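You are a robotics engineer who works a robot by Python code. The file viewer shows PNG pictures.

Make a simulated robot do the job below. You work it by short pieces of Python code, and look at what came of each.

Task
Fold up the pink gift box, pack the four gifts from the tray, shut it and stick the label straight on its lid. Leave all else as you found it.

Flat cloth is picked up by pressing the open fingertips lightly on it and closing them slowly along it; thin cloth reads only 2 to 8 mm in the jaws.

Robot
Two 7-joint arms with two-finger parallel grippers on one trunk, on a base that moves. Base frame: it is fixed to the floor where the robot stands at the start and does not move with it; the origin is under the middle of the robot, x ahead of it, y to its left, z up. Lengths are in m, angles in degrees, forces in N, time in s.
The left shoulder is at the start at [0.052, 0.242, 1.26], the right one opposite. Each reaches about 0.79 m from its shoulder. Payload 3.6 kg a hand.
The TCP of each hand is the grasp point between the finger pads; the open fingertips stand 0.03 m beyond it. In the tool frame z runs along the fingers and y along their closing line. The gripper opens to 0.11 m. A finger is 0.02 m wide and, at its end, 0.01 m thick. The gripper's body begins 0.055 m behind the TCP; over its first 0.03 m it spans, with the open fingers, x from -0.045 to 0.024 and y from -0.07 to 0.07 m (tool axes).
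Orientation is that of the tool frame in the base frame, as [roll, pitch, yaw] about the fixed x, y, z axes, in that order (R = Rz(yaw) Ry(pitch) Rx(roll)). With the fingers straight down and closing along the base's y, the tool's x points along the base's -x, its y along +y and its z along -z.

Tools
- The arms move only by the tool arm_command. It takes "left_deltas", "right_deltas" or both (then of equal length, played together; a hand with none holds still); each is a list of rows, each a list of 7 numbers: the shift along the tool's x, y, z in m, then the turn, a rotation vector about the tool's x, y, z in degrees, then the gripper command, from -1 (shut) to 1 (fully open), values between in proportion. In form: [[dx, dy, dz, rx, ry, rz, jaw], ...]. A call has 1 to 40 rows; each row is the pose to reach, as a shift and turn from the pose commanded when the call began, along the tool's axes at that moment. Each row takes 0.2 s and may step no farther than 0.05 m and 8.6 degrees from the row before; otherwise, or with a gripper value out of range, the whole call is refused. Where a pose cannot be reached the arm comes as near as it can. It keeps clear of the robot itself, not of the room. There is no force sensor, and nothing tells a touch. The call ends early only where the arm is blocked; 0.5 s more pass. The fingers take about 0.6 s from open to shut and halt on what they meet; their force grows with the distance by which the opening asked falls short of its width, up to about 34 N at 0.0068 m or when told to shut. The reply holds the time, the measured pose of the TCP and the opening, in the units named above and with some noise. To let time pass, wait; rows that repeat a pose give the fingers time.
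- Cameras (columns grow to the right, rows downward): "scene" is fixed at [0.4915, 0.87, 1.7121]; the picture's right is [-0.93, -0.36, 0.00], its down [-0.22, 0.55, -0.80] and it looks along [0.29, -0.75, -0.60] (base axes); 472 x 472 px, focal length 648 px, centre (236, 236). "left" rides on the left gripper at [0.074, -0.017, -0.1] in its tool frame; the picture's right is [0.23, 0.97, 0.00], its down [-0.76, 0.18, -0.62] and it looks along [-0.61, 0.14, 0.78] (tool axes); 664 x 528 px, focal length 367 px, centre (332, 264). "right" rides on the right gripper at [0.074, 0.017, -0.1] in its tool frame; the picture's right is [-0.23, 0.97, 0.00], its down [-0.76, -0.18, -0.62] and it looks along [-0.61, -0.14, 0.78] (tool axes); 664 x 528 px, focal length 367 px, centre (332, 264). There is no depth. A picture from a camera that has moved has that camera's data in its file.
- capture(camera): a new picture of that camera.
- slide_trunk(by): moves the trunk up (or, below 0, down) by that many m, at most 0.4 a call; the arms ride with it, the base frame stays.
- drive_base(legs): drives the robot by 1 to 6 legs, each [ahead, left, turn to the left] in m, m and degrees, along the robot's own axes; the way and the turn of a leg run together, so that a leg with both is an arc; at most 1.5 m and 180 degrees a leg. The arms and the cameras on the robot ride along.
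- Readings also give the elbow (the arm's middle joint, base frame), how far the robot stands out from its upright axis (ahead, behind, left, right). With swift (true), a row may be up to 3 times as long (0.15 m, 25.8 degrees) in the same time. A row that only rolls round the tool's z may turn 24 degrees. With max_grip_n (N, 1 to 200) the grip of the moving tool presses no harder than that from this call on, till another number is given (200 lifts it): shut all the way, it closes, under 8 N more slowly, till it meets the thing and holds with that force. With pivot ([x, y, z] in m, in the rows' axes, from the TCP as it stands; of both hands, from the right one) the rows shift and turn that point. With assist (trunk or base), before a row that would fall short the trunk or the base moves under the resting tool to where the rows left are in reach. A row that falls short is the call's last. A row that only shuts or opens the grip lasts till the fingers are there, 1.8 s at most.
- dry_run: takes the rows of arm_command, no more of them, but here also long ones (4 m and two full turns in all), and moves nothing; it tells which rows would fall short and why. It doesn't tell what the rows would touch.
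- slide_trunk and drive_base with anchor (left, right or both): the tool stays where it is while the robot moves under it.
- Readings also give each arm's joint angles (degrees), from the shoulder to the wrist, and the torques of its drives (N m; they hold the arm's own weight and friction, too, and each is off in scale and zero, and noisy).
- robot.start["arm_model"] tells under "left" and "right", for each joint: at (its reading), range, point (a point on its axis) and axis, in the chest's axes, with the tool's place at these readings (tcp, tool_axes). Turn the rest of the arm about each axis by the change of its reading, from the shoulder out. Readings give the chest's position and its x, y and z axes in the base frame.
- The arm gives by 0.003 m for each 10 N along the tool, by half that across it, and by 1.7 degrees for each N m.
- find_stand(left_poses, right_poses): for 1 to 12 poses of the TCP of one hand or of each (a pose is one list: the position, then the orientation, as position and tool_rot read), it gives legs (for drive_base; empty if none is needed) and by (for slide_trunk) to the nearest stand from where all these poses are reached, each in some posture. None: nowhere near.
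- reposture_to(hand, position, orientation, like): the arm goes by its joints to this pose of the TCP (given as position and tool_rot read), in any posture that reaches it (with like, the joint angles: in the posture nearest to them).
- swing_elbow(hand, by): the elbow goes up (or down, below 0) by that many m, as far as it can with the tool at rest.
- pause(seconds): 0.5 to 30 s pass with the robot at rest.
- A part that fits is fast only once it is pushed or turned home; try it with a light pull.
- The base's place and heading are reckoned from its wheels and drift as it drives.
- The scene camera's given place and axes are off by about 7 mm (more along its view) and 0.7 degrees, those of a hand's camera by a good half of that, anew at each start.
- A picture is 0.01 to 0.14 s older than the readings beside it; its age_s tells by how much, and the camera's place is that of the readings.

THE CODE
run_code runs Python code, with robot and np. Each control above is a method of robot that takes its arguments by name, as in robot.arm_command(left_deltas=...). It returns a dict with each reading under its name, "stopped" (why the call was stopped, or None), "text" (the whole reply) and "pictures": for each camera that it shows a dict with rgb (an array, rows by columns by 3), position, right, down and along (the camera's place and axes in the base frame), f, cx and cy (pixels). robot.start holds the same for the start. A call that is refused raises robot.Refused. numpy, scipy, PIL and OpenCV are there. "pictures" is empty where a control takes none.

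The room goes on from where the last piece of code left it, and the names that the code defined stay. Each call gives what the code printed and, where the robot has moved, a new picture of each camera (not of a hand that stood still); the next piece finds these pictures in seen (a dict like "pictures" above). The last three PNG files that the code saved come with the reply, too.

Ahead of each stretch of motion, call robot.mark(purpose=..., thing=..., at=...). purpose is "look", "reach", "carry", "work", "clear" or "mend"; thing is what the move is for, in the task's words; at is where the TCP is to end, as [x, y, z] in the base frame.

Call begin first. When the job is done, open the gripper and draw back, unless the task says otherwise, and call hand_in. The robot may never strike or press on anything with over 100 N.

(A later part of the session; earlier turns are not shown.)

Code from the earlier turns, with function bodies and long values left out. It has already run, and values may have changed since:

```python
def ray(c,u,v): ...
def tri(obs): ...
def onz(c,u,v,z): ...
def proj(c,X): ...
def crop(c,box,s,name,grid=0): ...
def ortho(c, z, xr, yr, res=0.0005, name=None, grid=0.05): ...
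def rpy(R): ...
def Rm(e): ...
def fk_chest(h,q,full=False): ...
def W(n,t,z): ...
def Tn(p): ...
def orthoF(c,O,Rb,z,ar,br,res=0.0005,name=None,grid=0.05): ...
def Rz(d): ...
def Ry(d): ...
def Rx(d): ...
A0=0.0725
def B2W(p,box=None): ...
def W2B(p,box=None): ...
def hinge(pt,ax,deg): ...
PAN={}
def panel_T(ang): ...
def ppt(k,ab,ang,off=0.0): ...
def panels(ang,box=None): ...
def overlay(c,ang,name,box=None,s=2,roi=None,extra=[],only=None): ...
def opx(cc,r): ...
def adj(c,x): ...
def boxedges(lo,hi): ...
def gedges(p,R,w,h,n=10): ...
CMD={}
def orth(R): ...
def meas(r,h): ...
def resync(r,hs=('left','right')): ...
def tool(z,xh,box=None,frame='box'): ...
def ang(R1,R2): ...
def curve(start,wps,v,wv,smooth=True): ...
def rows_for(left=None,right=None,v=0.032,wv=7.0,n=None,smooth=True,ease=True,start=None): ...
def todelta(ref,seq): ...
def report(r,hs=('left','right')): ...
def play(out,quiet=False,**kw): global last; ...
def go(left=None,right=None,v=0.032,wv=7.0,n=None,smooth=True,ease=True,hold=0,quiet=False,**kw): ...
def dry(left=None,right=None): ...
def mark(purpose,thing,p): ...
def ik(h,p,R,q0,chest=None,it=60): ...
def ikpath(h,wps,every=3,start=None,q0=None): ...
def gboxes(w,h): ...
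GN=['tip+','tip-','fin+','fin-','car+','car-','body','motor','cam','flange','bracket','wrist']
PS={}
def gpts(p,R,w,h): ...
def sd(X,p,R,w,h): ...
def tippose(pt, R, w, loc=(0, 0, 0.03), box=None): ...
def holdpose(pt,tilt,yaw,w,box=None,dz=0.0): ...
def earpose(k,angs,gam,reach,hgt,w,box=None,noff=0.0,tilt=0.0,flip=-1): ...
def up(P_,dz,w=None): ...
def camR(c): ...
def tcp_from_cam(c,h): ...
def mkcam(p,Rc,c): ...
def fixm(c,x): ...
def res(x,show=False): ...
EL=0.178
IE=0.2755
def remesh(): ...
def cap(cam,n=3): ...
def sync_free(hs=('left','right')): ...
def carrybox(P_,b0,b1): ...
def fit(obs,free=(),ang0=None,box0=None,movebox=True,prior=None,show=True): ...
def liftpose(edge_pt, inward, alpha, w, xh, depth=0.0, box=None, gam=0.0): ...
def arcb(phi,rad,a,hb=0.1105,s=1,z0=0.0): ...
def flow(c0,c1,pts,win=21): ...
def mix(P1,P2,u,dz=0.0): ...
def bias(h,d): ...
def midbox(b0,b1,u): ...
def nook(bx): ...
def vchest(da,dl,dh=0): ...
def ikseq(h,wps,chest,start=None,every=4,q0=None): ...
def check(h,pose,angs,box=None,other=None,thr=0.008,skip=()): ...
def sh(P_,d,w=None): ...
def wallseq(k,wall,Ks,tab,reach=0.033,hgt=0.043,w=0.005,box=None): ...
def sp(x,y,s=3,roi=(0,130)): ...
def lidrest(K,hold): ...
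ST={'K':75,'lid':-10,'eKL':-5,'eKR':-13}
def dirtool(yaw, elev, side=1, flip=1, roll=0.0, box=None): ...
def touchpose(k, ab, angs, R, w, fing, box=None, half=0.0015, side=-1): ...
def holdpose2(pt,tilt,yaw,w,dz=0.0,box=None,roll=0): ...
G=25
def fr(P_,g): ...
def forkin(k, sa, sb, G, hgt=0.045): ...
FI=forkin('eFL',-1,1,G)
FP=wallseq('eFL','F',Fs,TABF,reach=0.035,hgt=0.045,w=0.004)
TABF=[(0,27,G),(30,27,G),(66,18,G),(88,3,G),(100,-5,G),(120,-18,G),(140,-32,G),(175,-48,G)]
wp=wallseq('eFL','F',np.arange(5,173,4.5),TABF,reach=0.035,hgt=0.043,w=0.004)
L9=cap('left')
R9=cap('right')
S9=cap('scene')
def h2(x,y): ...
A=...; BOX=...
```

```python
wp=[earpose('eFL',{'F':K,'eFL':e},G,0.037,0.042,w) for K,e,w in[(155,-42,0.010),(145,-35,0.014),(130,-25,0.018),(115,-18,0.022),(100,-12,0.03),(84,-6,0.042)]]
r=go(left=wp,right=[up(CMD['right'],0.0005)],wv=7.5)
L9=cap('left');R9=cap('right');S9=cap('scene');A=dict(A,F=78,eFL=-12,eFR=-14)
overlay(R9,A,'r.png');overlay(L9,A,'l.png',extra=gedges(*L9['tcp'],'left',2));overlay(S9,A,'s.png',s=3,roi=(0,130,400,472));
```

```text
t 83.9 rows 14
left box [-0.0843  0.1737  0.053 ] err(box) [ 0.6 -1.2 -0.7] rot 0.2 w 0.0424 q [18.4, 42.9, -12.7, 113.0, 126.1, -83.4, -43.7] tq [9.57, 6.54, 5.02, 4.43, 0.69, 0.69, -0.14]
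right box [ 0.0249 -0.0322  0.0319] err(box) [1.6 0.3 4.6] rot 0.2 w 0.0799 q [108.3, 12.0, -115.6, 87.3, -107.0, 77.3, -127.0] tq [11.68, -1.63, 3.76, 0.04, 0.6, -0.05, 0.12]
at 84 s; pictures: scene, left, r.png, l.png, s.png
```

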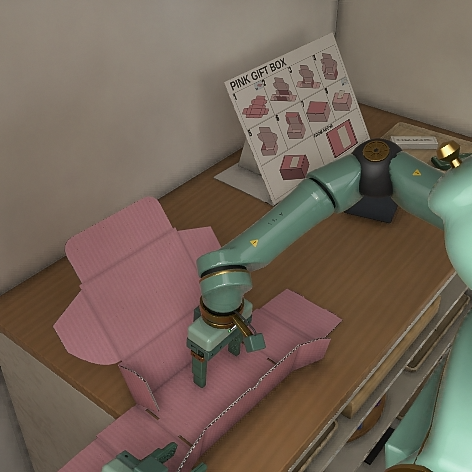

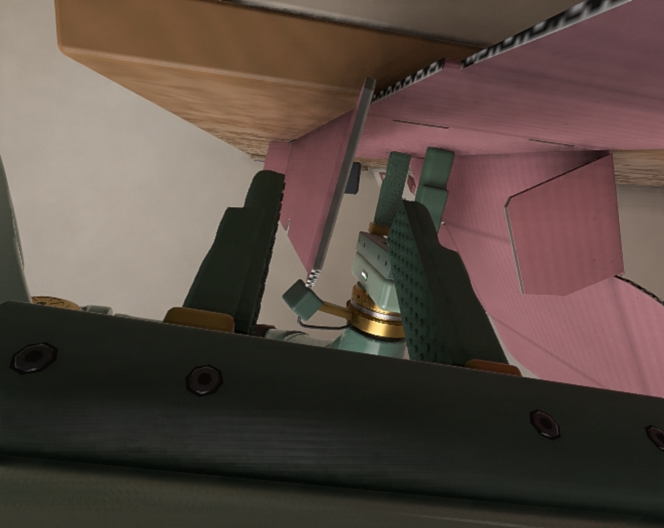

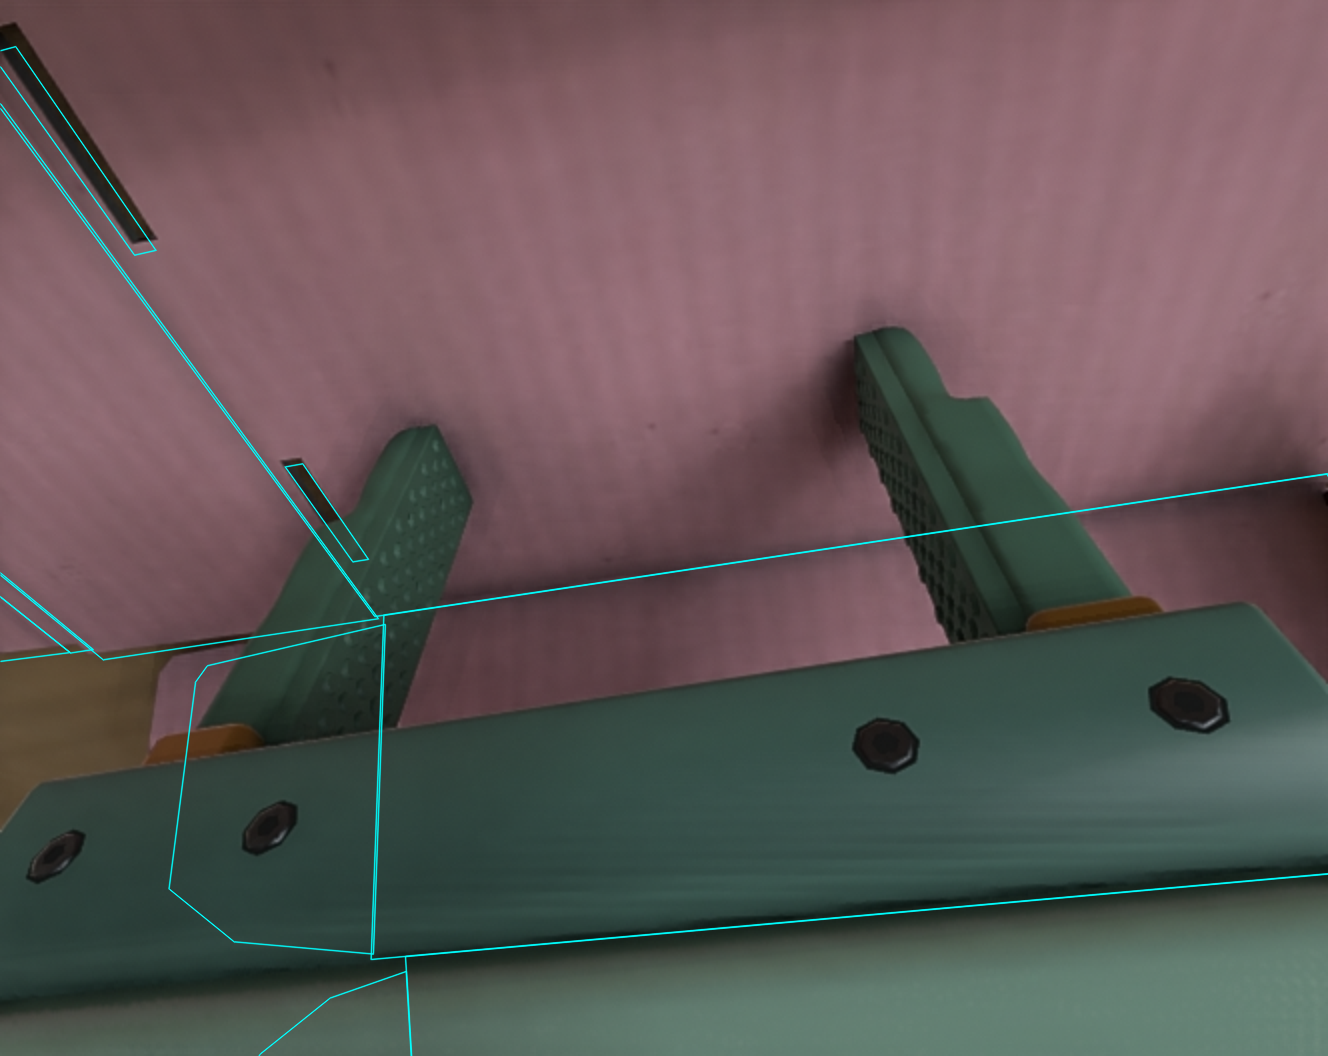

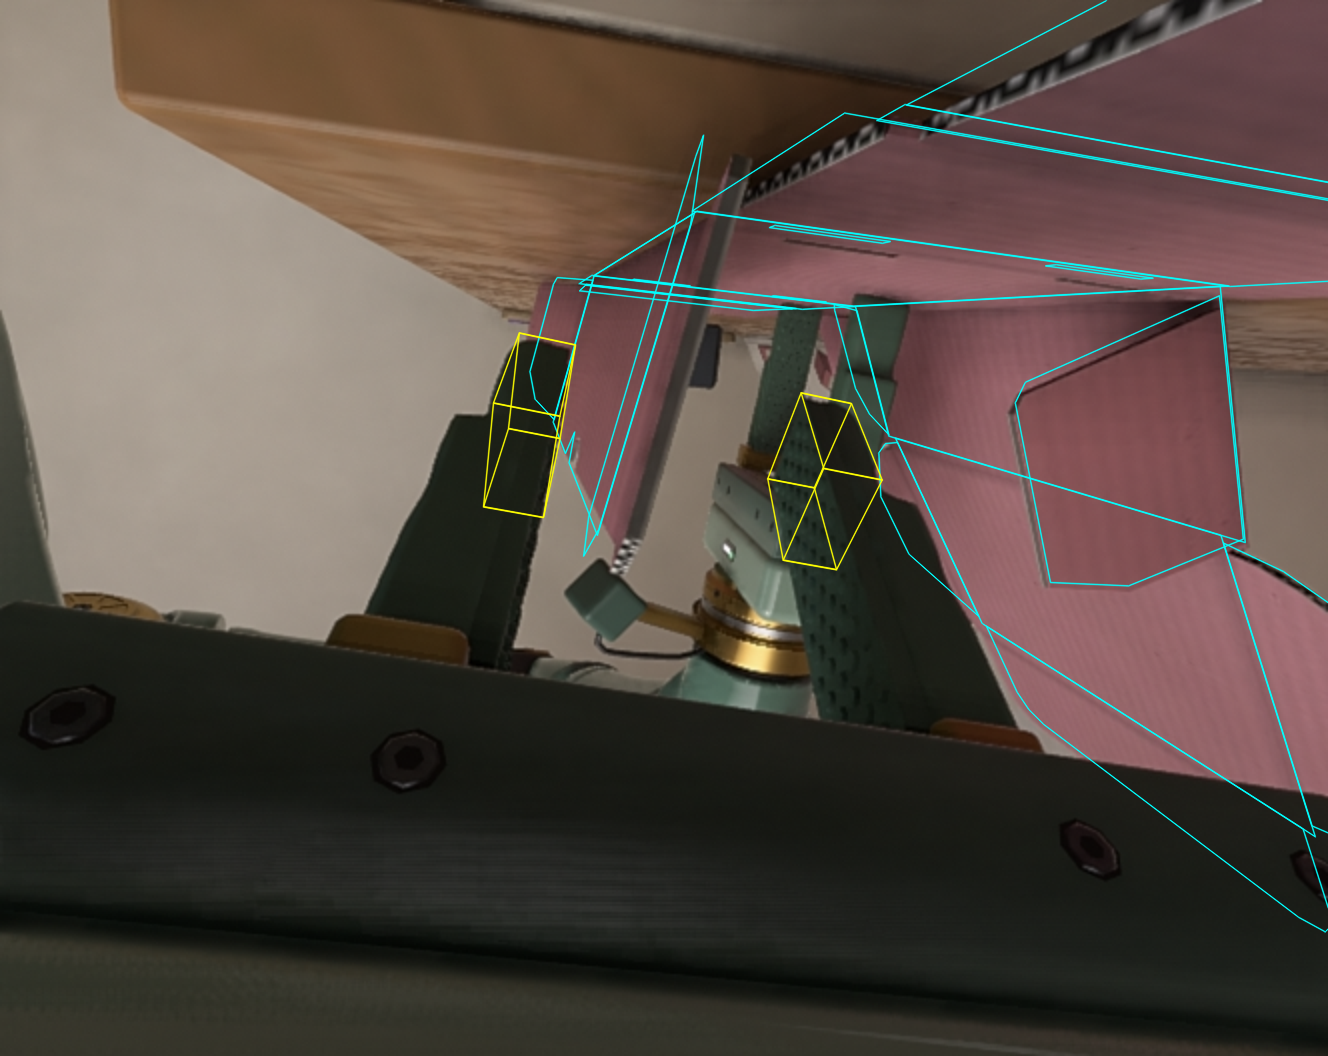

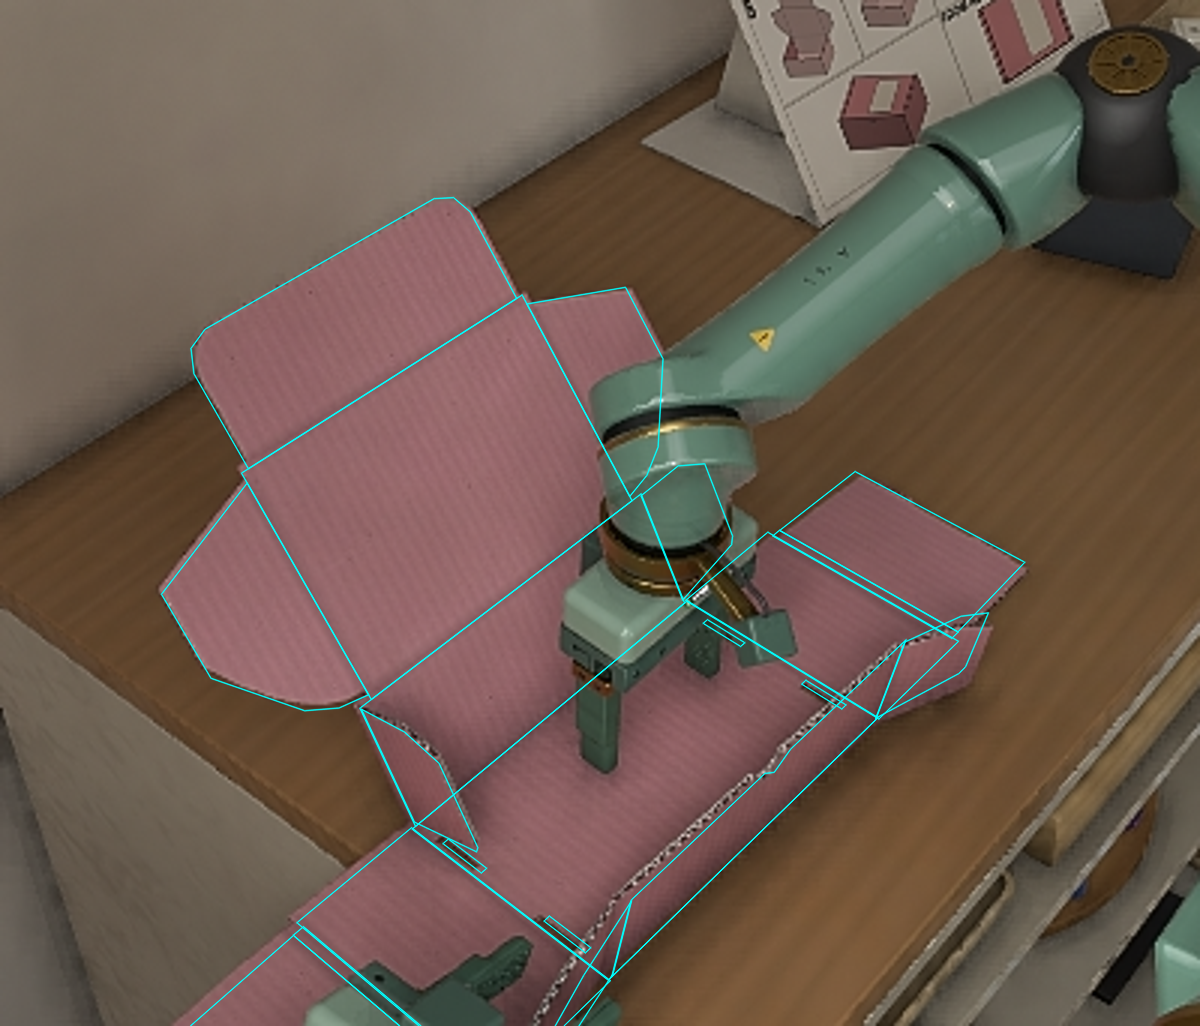

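```python
BOX,ST=fit([(L9,'base',(-.0527,.1073),h2(785,240)),(L9,'base',(-.0232,.1073),h2(897,256)),(L9,'base',(.0232,.1073),h2(1057,279)),(L9,'oL',(-.0735,.1928),h2(888,130),0),(L9,'eFL',(-.079,EL),h2(738,175),0),(L9,'eFL',(-.132,EL),h2(629,540),0),(L9,'eKL',(.079,EL),h2(1012,412),0),(L9,'eKL',(.132,EL),h2(1046,586),0),(L9,'K',(.15,.111),h2(1248,548),0),
(R9,'base',(-.0232,-.1073),h2(146,241)),(R9,'base',(-.0527,-.1073),h2(7,25)),(R9,'base',(.0232,-.1073),h2(292,461)),(R9,'eKR',(.079,-EL),h2(157,680)),
(S9,'iR',(.0664,-IE),sp(857,472)),(S9,'iR',(-.0664,-IE),sp(1028,567)),(S9,'oL',(.0735,.1928),sp(289,918)),(S9,'F',(-.1505,.111),sp(621,892),0),(S9,'F',(-.1505,-.111),sp(902,642),0),(S9,'eFR',(-.132,-EL),sp(992,627)),(S9,'dL',(.26,.172),sp(161,588)),(S9,'lid',(.29,.103),sp(239,466)),(S9,'lid',(.29,-.103),sp(524,294)),(S9,'K',(.15,.111),sp(358,707))],free=['F','eFL','eFR','K','lid','eKL','eKR'],ang0=A)
SW=[(-5,0,30,0.042,0.040,0.050),(20,0,34,0.042,0.036,0.050),(45,-2,41,0.040,0.030,0.050),(70,-6,47,0.032,0.024,0.048),(95,-10,52,0.020,0.020,0.046),(120,-16,55,0.012,0.020,0.048),(145,-22,56,0.012,0.020,0.05),(168,-28,56,0.012,0.020,0.05)]
wp=[]
for e,yw,el,w,m,rho in SW:
    A=dict(ST,eFL=e,F=ST['F']+np.interp(e,[0,40,90,168],[0,3,0,-6]));R=dirtool(yw,el)
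    P_=touchpose('eFL',(-A0-m,0.1105+rho),A,R,w,-1);wp.append(P_)
    print(e,W2B(P_[0]),check('left',P_,A,other=CMD['right'],thr=0.010))
dry(left=wp);q=ikpath('left',wp)
```

```text
box [0.6782 0.4372 0.8619] -20.16 shift [0.5988 0.8471] {'F': 80.2, 'eFL': -11.1, 'eFR': -20.9, 'K': 63.6, 'lid': -10.9, 'eKL': 89.2, 'eKR': -6.6} res [4.8 4.7 4.9 8.4 5.9 5.8 3.4 3.7 4.  1.5 4.4 0.9 4.3 1.7 0.6 1.2 1.7 0.3 1.2 0.7 1.1 0.4 0.8]
-5 [-0.0657  0.1812  0.0498] tip-/eFL -0, fin-/eFL -2
20 [-0.0443  0.1817  0.0507] tip-/eFL 2, fin-/eFL 7
45 [-0.0243  0.1727  0.0494] tip-/eFL 2
70 [-0.0134  0.1543  0.0481] tip-/eFL 2
95 [-0.0124  0.1318  0.0477] tip+/eFL 2, tip-/eFL 2
120 [-0.0151  0.1087  0.0501] tip+/eFL 7, tip-/eFL 2, fin+/eKL 9
145 [-0.0237  0.0859  0.0497] tip-/eFL 2, body/eKL -1, OTHER body 33
168 [-0.0406  0.0712  0.0459] tip-/eFL 2, OTHER body 11
every row is in reach
0 [ 23.  44. -16. 110. 129. -87. -42.] e0.000 elbow [0.33 0.88 0.94] wrist [0.59 0.79 1.  ]
3 [  48.   40.  -34.   95.  128. -103.  -31.] e0.000 elbow [0.42 0.86 0.97] wrist [0.68 0.75 1.04]
6 [  61.   30.  -48.   92.  125. -114.  -25.] e0.000 elbow [0.48 0.81 1.  ] wrist [0.71 0.64 1.07]
8 [  62.   26.  -52.   93.  128. -117.  -27.] e0.000 elbow [0.49 0.79 0.99] wrist [0.7  0.6  1.07]
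at 84 s; pictures: scene
```

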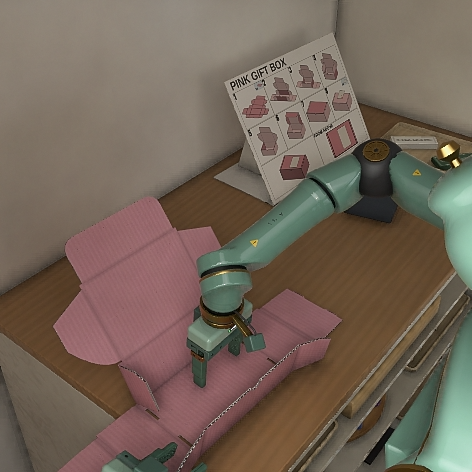

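```python
def mind(h,P_,A,other,skip=()):
    T=panel_T(A);best=(9,'')
    for k in PAN:
        d=sd(B2W((PS[k]@T[k].T)[:,:3]),*P_[:3],h)
        for i,x_ in enumerate(d):
            if (k in skip and i<2) or (k=='base' and i<2): continue
            if x_<best[0]: best=(x_,GN[i]+'/'+k)
    o=min(sd(np.vstack(gpts(*P_[:3],h)),*other[:3],'right' if h=='left' else 'left')) if other is not None else 1
    return '%.0f %s, other %.0f'%(best[0]*1000,best[1],o*1000)
for e in(120,145,168):
    A=dict(ST,eFL=e,F=76)
    for yw in(-8,-16,-24):
        print(e,yw,[(el,mind('left',touchpose('eFL',(-A0-0.016,0.1105+0.048),A,dirtool(yw,el),0.012,-1),A,CMD['right'],('eFL','F'))) for el in(48,56,64)])
```

```text
120 -8 [(48, '9 fin+/eKL, other 63'), (56, '9 fin+/eKL, other 63'), (64, '10 fin+/eKL, other 55')]
120 -16 [(48, '7 fin+/eKL, other 60'), (56, '8 fin+/eKL, other 60'), (64, '10 fin+/eKL, other 50')]
120 -24 [(48, '3 body/eKL, other 57'), (56, '4 body/eKL, other 52'), (64, '7 body/eKL, other 41')]
145 -8 [(48, '6 body/eKL, other 48'), (56, '6 body/eKL, other 48'), (64, '8 body/eKL, other 36')]
145 -16 [(48, '-2 body/eKL, other 46'), (56, '-1 body/eKL, other 43'), (64, '3 body/eKL, other 31')]
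145 -24 [(48, '-9 body/eKL, other 42'), (56, '-4 body/eKL, other 32'), (64, '5 body/eKL, other 21')]
168 -8 [(48, '4 body/eKL, other 50'), (56, '4 body/eKL, other 38'), (64, '5 fin-/eFL, other 24')]
168 -16 [(48, '-6 body/eKL, other 40'), (56, '-1 body/eKL, other 30'), (64, '7 fin-/eFL, other 19')]
168 -24 [(48, '-6 body/eKL, other 28'), (56, '7 body/eKL, other 18'), (64, '8 fin-/eFL, other 8')]
at 84 s; pictures: none, as the robot has not moved
```

```python
SW=[(0,0,31,0.042,0.040,0.050),(20,0,34,0.042,0.034,0.050),(45,0,41,0.040,0.027,0.050),(70,-1,47,0.032,0.020,0.048),(95,-2,53,0.016,0.016,0.046),(120,-4,57,0.005,0.016,0.047),(145,-6,58,0.005,0.016,0.049),(168,-8,58,0.005,0.016,0.05)]
wp=[]
for e,yw,el,w,m,rho in SW:
    A=dict(ST,eFL=e,F=ST['F']+np.interp(e,[0,40,90,168],[0,3,0,-4]));R=dirtool(yw,el)
    P_=touchpose('eFL',(-A0-m,0.1105+rho),A,R,w,-1);wp.append(P_)
    print(e,check('left',P_,A,other=CMD['right'],thr=0.008))
WPS=wp;mark('work','pink gift box',wp[-1][0])
r=go(left=wp,v=0.014,wv=5)
L9=cap('left');S9=cap('scene')
overlay(L9,A,'l.png',extra=gedges(*L9['tcp'],'left',2));overlay(S9,A,'s.png',s=3,roi=(0,130,400,472));
```

```text
0 tip-/eFL 0, fin-/eFL -0
20 tip-/eFL 2, fin-/eFL 7
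45 tip-/eFL 2
70 tip-/eFL 3
95 tip+/eFL 3, tip-/eFL 2
120 tip-/eFL 2
145 tip-/eFL 3, body/eKL 7
168 tip-/eFL 2, fin-/eFL 6, body/eKL 7, OTHER body 33
t 87.2 rows 15
left box [-0.0493  0.0742  0.0419] err(box) [-1.5 -1.5  0.4] rot 0.6 w 0.0050 q [56.2, 30.5, -49.1, 104.6, 113.1, -107.1, -10.1] tq [13.78, 1.11, 5.35, 3.28, 0.38, 0.71, -0.18]
right box [ 0.0222 -0.0316  0.0312] err(box) [-1.4  1.4  3.9] rot 0.1 w 0.0805 q [108.3, 12.0, -115.5, 87.3, -106.8, 77.4, -127.2] tq [12.36, -1.16, 3.57, -1.26, 0.16, -0.13, 0.21]
at 87 s; pictures: scene, left, l.png, s.png
```

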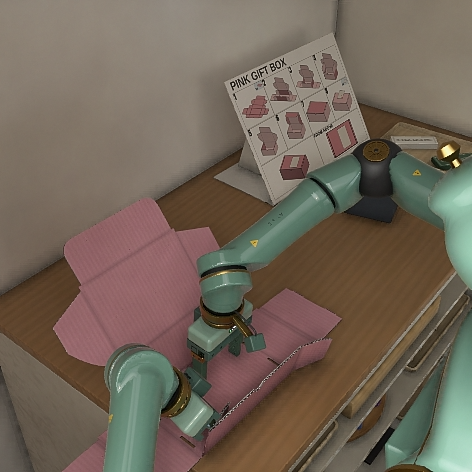

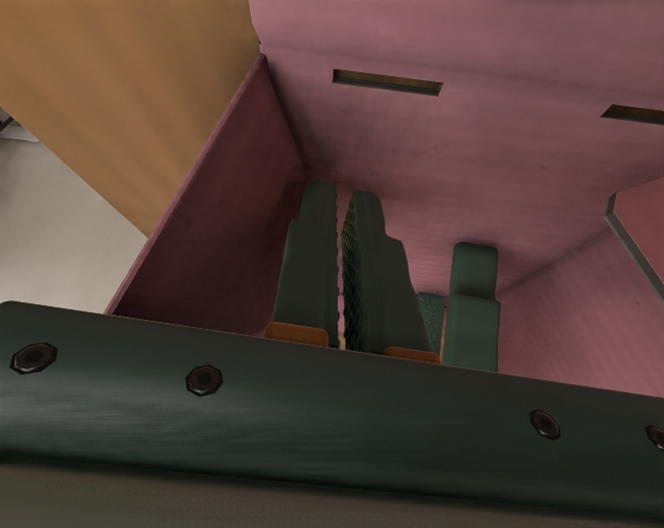

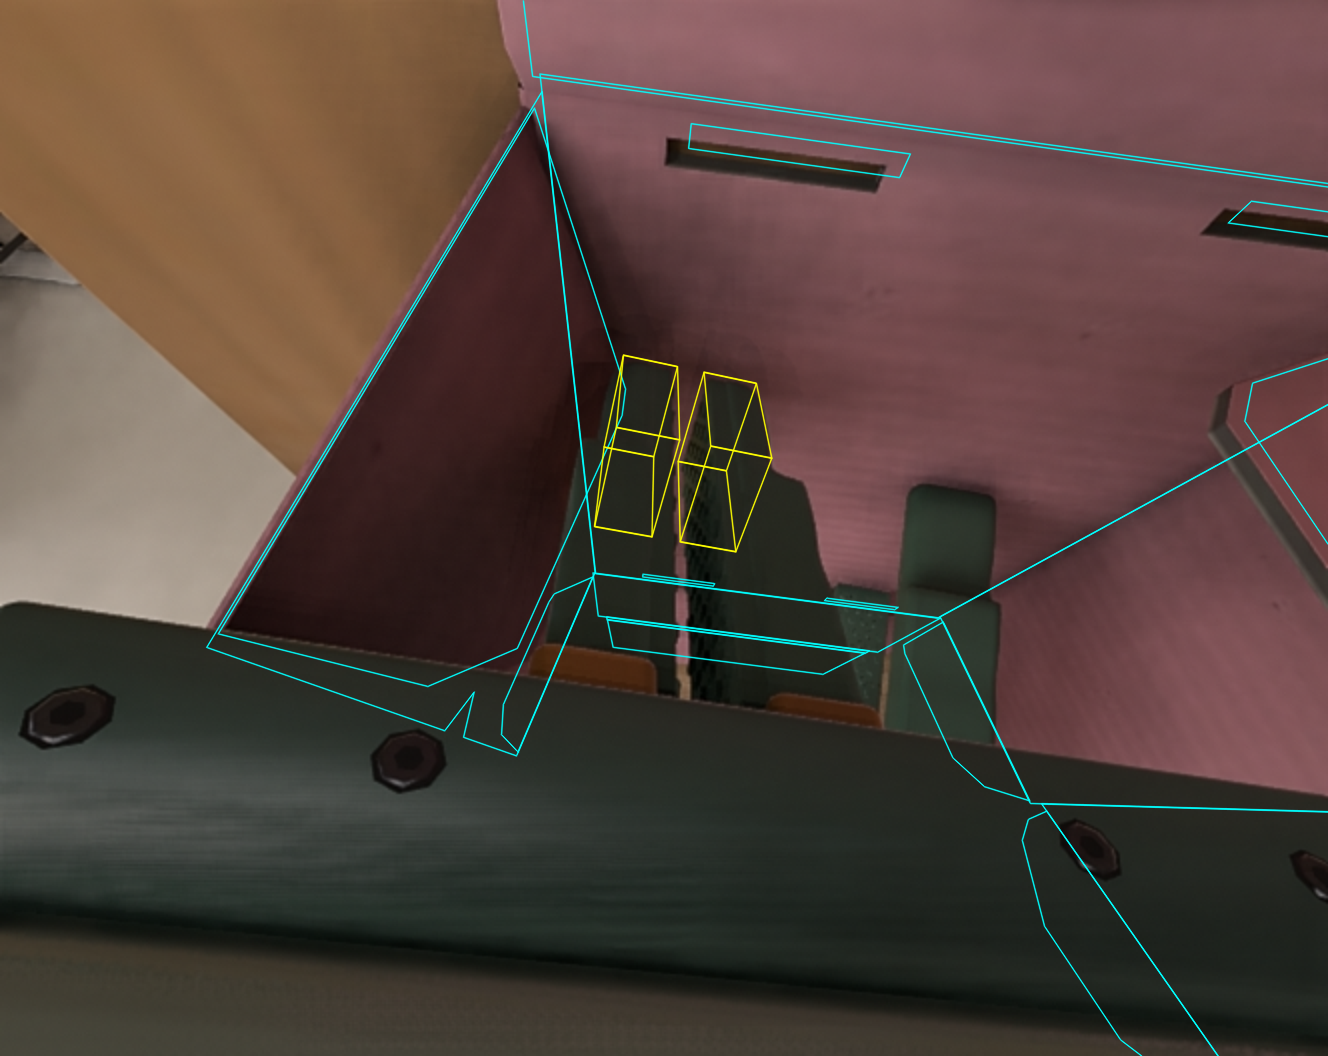

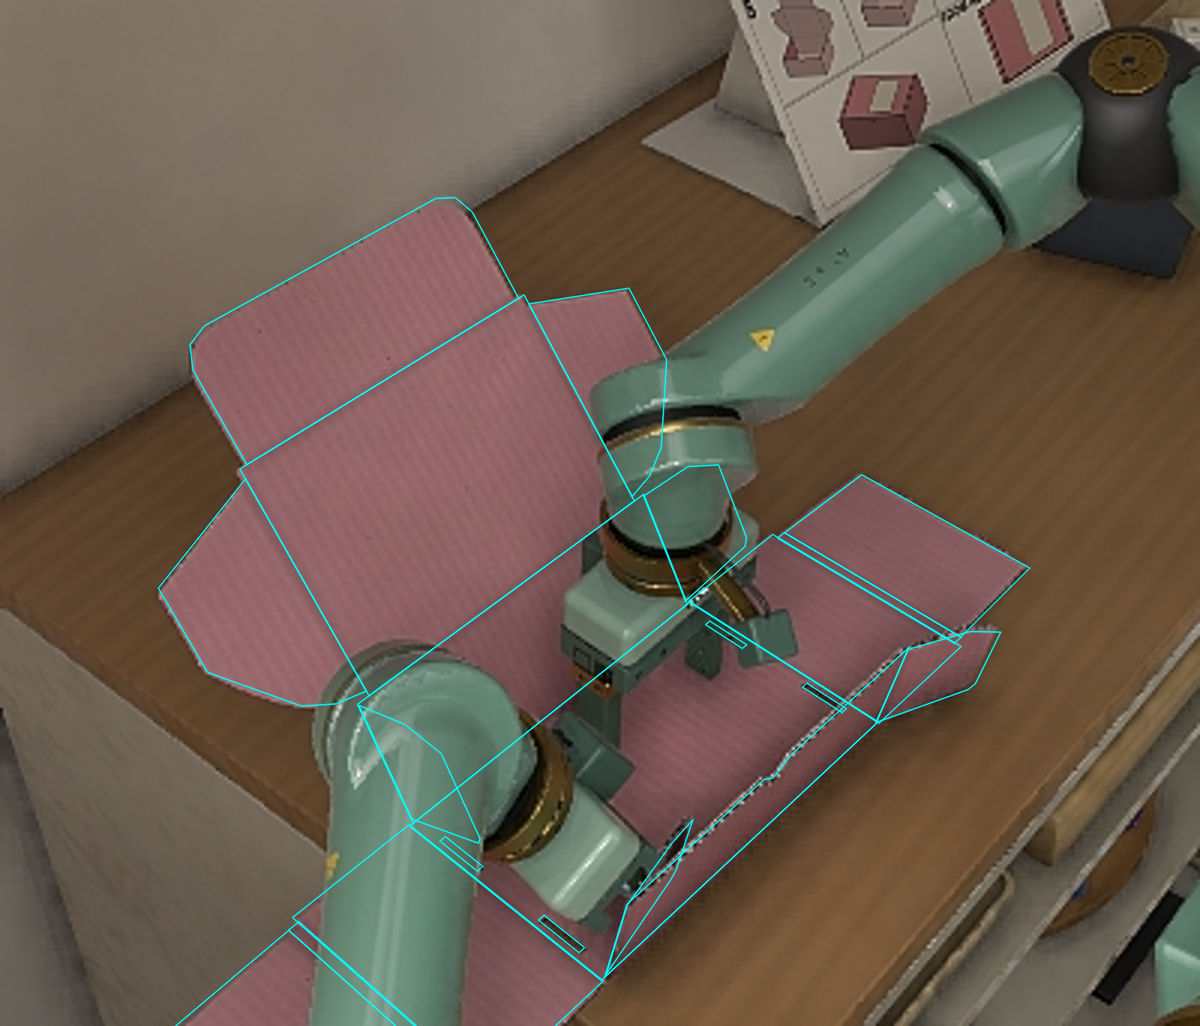

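```python
ST.update(eFL=88,F=76)
STh=dict(ST,eFL=168)
def rp(K,reach,w,hgt=0.05,g=9): return earpose('eKR',{'K':K,'eKR':0},g,reach,hgt,w,flip=1)
RPin=[rp(80,0.085,0.045),rp(80,0.04,0.045),rp(83,-0.009,0.04),rp(89,-0.009,0.0)]
m1=mix(CMD['right'],RPin[0],0.05,0.015);m1=(B2W((0.018,-0.045,0.05)),m1[1],0.07)
m2=mix(CMD['right'],RPin[0],0.55);m2=(B2W((0.015,-0.19,0.075)),m2[1],0.05)
m3=mix(CMD['right'],RPin[0],0.9);m3=(B2W((0.055,-0.235,0.062)),m3[1],0.045)
RW=[m1,m2,m3]+RPin
for P_ in rows_for(right=RW[:-1])['right']:
    m=check('right',P_,STh,other=CMD['left'],thr=0.008)
    if m: print(W2B(P_[0]),m)
print(check('right',RPin[-1],dict(ST,K=89,eKR=0),thr=0.012))
ikpath('right',RW);dry(right=RW)
def sidepose(b,z,alpha,w,s=1,a=-0.003,fing='outer',box=None):
    # tip edge of the outer pad (or the inner finger's back) at (b,z); fingers lean by alpha from vertical, hand outside
    R=tool((0,-s*np.sin(np.radians(alpha)),-np.cos(np.radians(alpha))),(-1,0,0),box)
    y=s*w/2 if fing=='outer' else -s*(w/2+0.01)
    return tippose((a,s*b,z),R,w,loc=(0,y,0.03),box=box)
def sideway(s,box=None,a=-0.003):
    sp_=lambda *x,**k: sidepose(*x,s=s,a=a,box=box,**k)
    p1=[sp_(0.30,-0.016,75,0.065,fing='in'),sp_(0.258,-0.010,75,0.065,fing='in')]
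    p2=[sp_(0.113+0.142*np.cos(np.radians(f)),0.142*np.sin(np.radians(f)),75,0.065,fing='in') for f in(10,25,40,55)]+[sp_(0.165,0.052,75,0.065),sp_(0.135,0.055,72,0.065),sp_(0.1165,0.055,66,0.063)]
    p3=[sp_(0.1165,0.055,al,w) for al,w in[(55,0.062),(45,0.06),(30,0.058),(15,0.056)]]
    p4=[sp_(0.1160,0.048,5,0.054),sp_(0.1155,0.034,0,0.046),sp_(0.1155,0.026,0,0.03),sp_(0.1155,0.024,0,0.014)]
    return p1,p2,p3,p4
p1,p2,p3,p4=sideway(1)
o1=(B2W((-0.012,0.21,0.075)),dirtool(0,45,roll=35),0.03);o2=(B2W((-0.005,0.325,0.025)),dirtool(0,20,roll=80),0.06)
LW=[WPS[5],WPS[4],WPS[3],o1,o2]
for P_ in rows_for(left=LW+p1)['left'][6:]:
    m=check('left',P_,ST,thr=0.008)
    if m: print(W2B(P_[0]),m)
q=ikpath('left',LW+p1+p2+p3+p4);dry(left=LW+p1+p2+p3+p4)
```

```text
[ 0.082  -0.1791  0.0539] tip+/eKR -2, fin+/eKR -2
[ 0.0804 -0.1475  0.0541] tip+/K 5, tip+/eKR -2, fin+/eKR -6
[ 0.0792 -0.1316  0.0543] tip+/K -1, tip+/eKR -2, fin+/eKR -8, car+/eKR -2
tip+/K 0, tip-/K -0, tip+/eKR 0, tip-/eKR -0, fin+/eKR 0, fin-/eKR -0, car+/eKR -2, car-/eKR -2, body/eKR 8
0 [ 109.   15. -114.   89. -105.   78. -127.] e0.000 elbow [0.57 0.14 1.19] wrist [0.69 0.39 1.09]
3 [ 106.   28. -108.   92.  -95.   80. -128.] e0.000 elbow [0.56 0.07 1.18] wrist [0.71 0.31 1.11]
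6 [ 101.   40. -102.   91.  -84.   82. -130.] e0.000 elbow [0.53 0.01 1.16] wrist [0.72 0.22 1.1 ]
9 [  95.   48.  -98.   86.  -72.   85. -133.] e0.000 elbow [ 0.5  -0.02  1.13] wrist [0.73 0.13 1.07]
12 [  88.   52.  -93.   78.  -61.   88. -134.] e0.000 elbow [ 0.48 -0.03  1.11] wrist [0.74 0.07 1.04]
15 [  80.   52.  -89.   69.  -49.   89. -132.] e0.000 elbow [ 0.47 -0.04  1.09] wrist [0.74 0.02 0.99]
18 [  73.   48.  -85.   61.  -36.   85. -125.] e0.000 elbow [ 0.48 -0.02  1.06] wrist [0.74 0.02 0.95]
21 [  72.   42.  -83.   69.  -33.   68. -117.] e0.000 elbow [0.49 0.   1.04] wrist [0.74 0.11 0.95]
23 [  70.   44.  -81.   72.  -33.   65. -121.] e0.000 elbow [ 0.49 -0.    1.04] wrist [0.73 0.11 0.95]
every row is in reach
[-0.003   0.298  -0.0433] tip-/iL 5, fin-/iL 6
0 [  57.   32.  -48.  102.  115. -107.  -12.] e0.000 elbow [0.47 0.82 0.98] wrist [0.67 0.63 1.07]
3 [  49.   39.  -36.   96.  123. -103.  -30.] e0.000 elbow [0.43 0.86 0.98] wrist [0.68 0.73 1.05]
6 [  49.   41.  -30.   95.  128. -108.  -50.] e0.000 elbow [0.43 0.87 0.98] wrist [0.68 0.77 1.07]
9 [  45.   41.  -21.   91.  134. -112.  -75.] e0.000 elbow [0.41 0.87 0.97] wrist [0.68 0.82 1.05]
12 [  41.   39.  -12.   75.  144. -121. -103.] e0.000 elbow [0.4  0.87 0.96] wrist [0.69 0.9  1.  ]
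15 [  46.   36.  -10.   55.  155. -136. -123.] e0.000 elbow [0.43 0.85 0.97] wrist [0.7  0.94 0.95]
18 [  48.   37.  -17.   49.  157. -134. -108.] e0.000 elbow [0.43 0.86 0.98] wrist [0.7  0.94 0.94]
21 [  51.   37.  -22.   43.  160. -135.  -91.] e0.000 elbow [0.44 0.85 0.98] wrist [0.71 0.95 0.92]
24 [  54.   36.  -26.   36.  162. -137.  -74.] e0.000 elbow [0.45 0.85 0.99] wrist [0.71 0.95 0.91]
27 [  57.   34.  -27.   27.  162. -140.  -56.] e0.000 elbow [0.47 0.84 1.  ] wrist [0.71 0.95 0.89]
30 [  64.   30.  -26.   11.  160. -145.  -40.] e0.001 elbow [0.49 0.82 1.01] wrist [0.71 0.96 0.88]
33 [  60.   28.   -2.   14.  142. -150.  -15.] e0.004 elbow [0.49 0.82 1.02] wrist [0.7  0.96 0.87]
36 [  62.   26.   17.   11.  124. -152.    5.] e0.006 elbow [0.49 0.82 1.01] wrist [0.7  0.96 0.87]
39 [  61.   26.   18.   11.  122. -151.   24.] e0.006 elbow [0.49 0.82 1.01] wrist [0.7  0.96 0.87]
42 [ 170.   16.  -23.    2.   76.  -15. -172.] e1.129 elbow [0.33 0.75 1.45] wrist [0.44 0.84 1.7 ]
45 [ 170.  147.  127.    2.  164. -164. -105.] e0.807 elbow [0.18 0.82 0.89] wrist [0.08 0.99 0.68]
48 [ 170.  147.  126.    2.  164. -164. -124.] e0.851 elbow [0.17 0.82 0.89] wrist [0.08 0.99 0.68]
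51 [ 170.  147.  127.    2.  164. -164. -135.] e0.889 elbow [0.18 0.82 0.89] wrist [0.08 0.99 0.68]
54 [ 170.  147.  130.    2.  164. -164. -143.] e0.919 elbow [0.18 0.82 0.89] wrist [0.08 0.99 0.68]
57 [ 170.  147.  135.    2.  164. -164. -152.] e0.948 elbow [0.18 0.82 0.89] wrist [0.08 0.99 0.68]
60 [ 170.  147.  139.    2.  164. -164. -155.] e0.942 elbow [0.18 0.82 0.89] wrist [0.08 0.99 0.68]
left hand would fall short: row 6 (row 6: the arm is stretched; short by 0.011 m and 21.0 degrees; another posture of the arm reaches the last pose; with assist the robot looks for a place from which the rows are in reach)
at 87 s; pictures: scene
```

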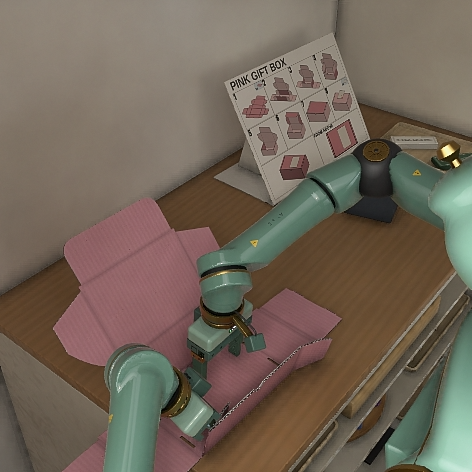

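```python
def rp(K,reach,w,hgt=0.05,g=9,noff=0.0): return earpose('eKR',{'K':K,'eKR':0},g,reach,hgt,w,flip=1,noff=noff)
RPin=[rp(78,0.085,0.05,noff=-0.012),rp(78,0.04,0.05,noff=-0.012),rp(78,-0.008,0.046,noff=-0.011),rp(89,-0.009,0.0)]
m3=(B2W((0.06,-0.238,0.062)),mix(CMD['right'],RPin[0],0.9)[1],0.05)
RW=[m1,m2,m3]+RPin
for P_ in rows_for(right=RW[:-1])['right']:
    m=check('right',P_,STh,other=CMD['left'],thr=0.008)
    if m: print(W2B(P_[0]),m)
def sideway(s,box=None,a=-0.003):
    sp_=lambda *x,**k: sidepose(*x,s=s,a=a,box=box,**k)
    p1=[sp_(0.292,-0.020,58,0.06,fing='in'),sp_(0.260,-0.016,58,0.06,fing='in')]
    p2=[sp_(0.113+0.144*np.cos(np.radians(f)),0.144*np.sin(np.radians(f)),al,0.062,fing='in') for f,al in((6,59),(20,62),(35,66),(50,70))]+[sp_(0.175,0.052,72,0.063),sp_(0.140,0.055,70,0.063),sp_(0.1165,0.055,65,0.062)]
    p3=[sp_(0.1165,0.055,al,w) for al,w in[(55,0.061),(45,0.06),(30,0.058),(15,0.056)]]
    p4=[sp_(0.1160,0.048,5,0.054),sp_(0.1155,0.034,0,0.046),sp_(0.1155,0.026,0,0.03),sp_(0.1155,0.024,0,0.014)]
    return p1,p2,p3,p4
p1,p2,p3,p4=sideway(1)
o1=(B2W((-0.012,0.21,0.07)),mix(WPS[3],p1[0],0.45)[1],0.035);o2=(B2W((-0.005,0.335,0.03)),mix(WPS[3],p1[0],0.95)[1],0.06)
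LW=[WPS[5],WPS[4],WPS[3],o1,o2]
for P_ in rows_for(left=LW+p1)['left'][5:]:
    m=check('left',P_,ST,thr=0.008)
    if m: print(W2B(P_[0]),m)
q=ikpath('left',LW+p1+p2+p3+p4);dry(left=LW+p1+p2+p3+p4)
SK=dict(ST,K=89,eKR=0)
for P_,a_ in zip(p2[-1:]+p3+p4,[(90,10,10),(90,18,18),(90,24,24),(90,35,35),(90,47,47),(90,58,58),(90,69,69),(90,79,79),(90,88,88)]):
    print(a_,check('left',P_,dict(SK,oL=a_[0],rL=a_[1],iL=a_[2]),other=RPin[-1],thr=0.008))
```

```text
[-0.003   0.3066 -0.034 ] tip-/iL 5, fin-/iL 3
0 [  57.   32.  -48.  102.  115. -107.  -12.] e0.000 elbow [0.47 0.82 0.98] wrist [0.67 0.63 1.07]
3 [  50.   39.  -37.   95.  124. -102.  -24.] e0.000 elbow [0.43 0.86 0.98] wrist [0.68 0.73 1.04]
6 [  53.   44.  -39.   92.  133. -102.   -8.] e0.000 elbow [0.43 0.88 1.  ] wrist [0.69 0.76 1.05]
9 [  55.   48.  -41.   88.  141. -102.    7.] e0.000 elbow [0.43 0.89 1.02] wrist [0.7  0.8  1.05]
12 [  56.   52.  -43.   76.  151. -107.   16.] e0.000 elbow [0.41 0.91 1.03] wrist [0.7  0.88 1.03]
15 [  56.   52.  -44.   63.  157. -111.   26.] e0.000 elbow [0.42 0.91 1.03] wrist [0.7  0.93 0.99]
18 [  51.   45.  -42.   58.  149. -106.   23.] e0.000 elbow [0.42 0.88 0.99] wrist [0.7  0.91 0.93]
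21 [  51.   49.  -38.   71.  157. -105.   35.] e0.000 elbow [0.41 0.9  1.01] wrist [0.7  0.89 0.99]
24 [ 48.  44. -34.  84. 152. -94.  41.] e0.000 elbow [0.42 0.88 0.99] wrist [0.7  0.81 1.01]
27 [ 55.  40. -42.  95. 133. -87.  56.] e0.000 elbow [0.44 0.86 1.  ] wrist [0.69 0.72 1.06]
30 [ 68.  39. -54.  99. 122. -95.  75.] e0.000 elbow [0.48 0.85 1.04] wrist [0.69 0.66 1.11]
33 [  81.   32.  -68.   98.  119. -108.   93.] e0.000 elbow [0.52 0.82 1.08] wrist [0.68 0.59 1.14]
36 [  85.   26.  -80.   95.  116. -116.  102.] e0.000 elbow [0.54 0.79 1.09] wrist [0.68 0.54 1.11]
37 [  85.   27.  -80.   95.  116. -116.  101.] e0.000 elbow [0.54 0.79 1.09] wrist [0.68 0.55 1.11]
every row is in reach
(90, 10, 10) tip+/eFL 5, tip+/eKL 5, tip+/oL 4, tip-/iL -4
(90, 18, 18) tip+/eFL 5, tip+/eKL 5, tip+/oL 4, tip-/iL -3
(90, 24, 24) tip+/eFL 5, tip+/eKL 5, tip+/oL 4, tip-/iL -4
(90, 35, 35) tip+/eFL 5, tip+/eKL 5, tip+/oL 4, tip-/iL -3
(90, 47, 47) tip+/eFL 5, tip+/eKL 5, tip+/oL 4, tip-/iL -5
(90, 58, 58) tip+/eFL 4, tip+/eKL 5, tip+/oL 3, fin+/oL 5, fin+/rL 6, tip-/iL -4
(90, 69, 69) tip+/eFL 3, fin+/eFL 5, tip+/eKL 4, fin+/eKL 4, tip+/oL 2, fin+/oL 2, fin+/rL 2, tip-/iL -3
(90, 79, 79) tip+/eFL 3, fin+/eFL 3, tip+/eKL 4, fin+/eKL 4, tip+/oL 2, fin+/oL 2, fin+/rL 2, tip-/iL -0
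(90, 88, 88) tip+/eFL 3, fin+/eFL 3, tip+/eKL 4, fin+/eKL 4, tip+/oL 2, fin+/oL 2, fin+/rL 2, fin-/rL 5, tip-/iL 1, fin-/iL 3
at 87 s; pictures: scene
```

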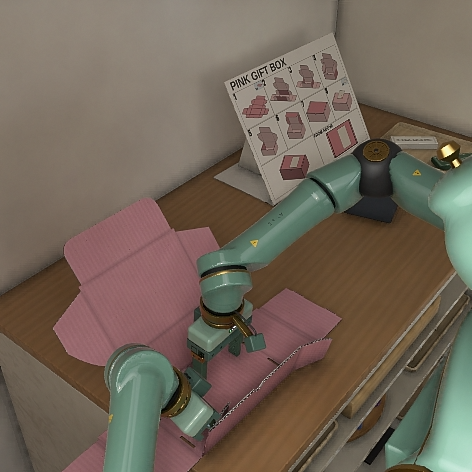

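```python
zl=min(g[:,2].min() for g in gpts(*CMD['left'][:3],'left')[:2])-BOX['O'][2];print(zl)
mark('work','pink gift box',CMD['left'][0]-[0,0,zl+0.002])
r=go(left=[up(CMD['left'],-(zl-0.0012)-0.003)],v=0.005,quiet=True)
mark('reach','pink gift box',RPin[-1][0])
r=go(right=RW[:-2],wv=8)
R9=cap('right');S9=cap('scene')
overlay(R9,STh,'r.png',extra=gedges(*R9['tcp'],'right',2));overlay(S9,STh,'s.png',s=3,roi=(0,130,400,472));
```

```text
0.010711402171998063
t 92.5 rows 19
left box [-0.0482  0.0755  0.0326] err(box) [-0.4 -0.2  3.6] rot 0.1 w 0.0050 q [54.9, 30.4, -48.9, 103.9, 112.1, -106.3, -11.8] tq [11.05, 1.75, 3.44, 1.62, -0.67, 0.08, -0.2]
right box [ 0.097  -0.1803  0.053 ] err(box) [1.3 0.3 2. ] rot 0.2 w 0.0508 q [75.5, 42.0, -88.5, 57.9, -31.9, 81.1, -121.3] tq [15.82, 2.5, 5.71, 0.58, 0.88, 0.47, 0.13]
at 92 s; pictures: scene, right, left, r.png, s.png
```

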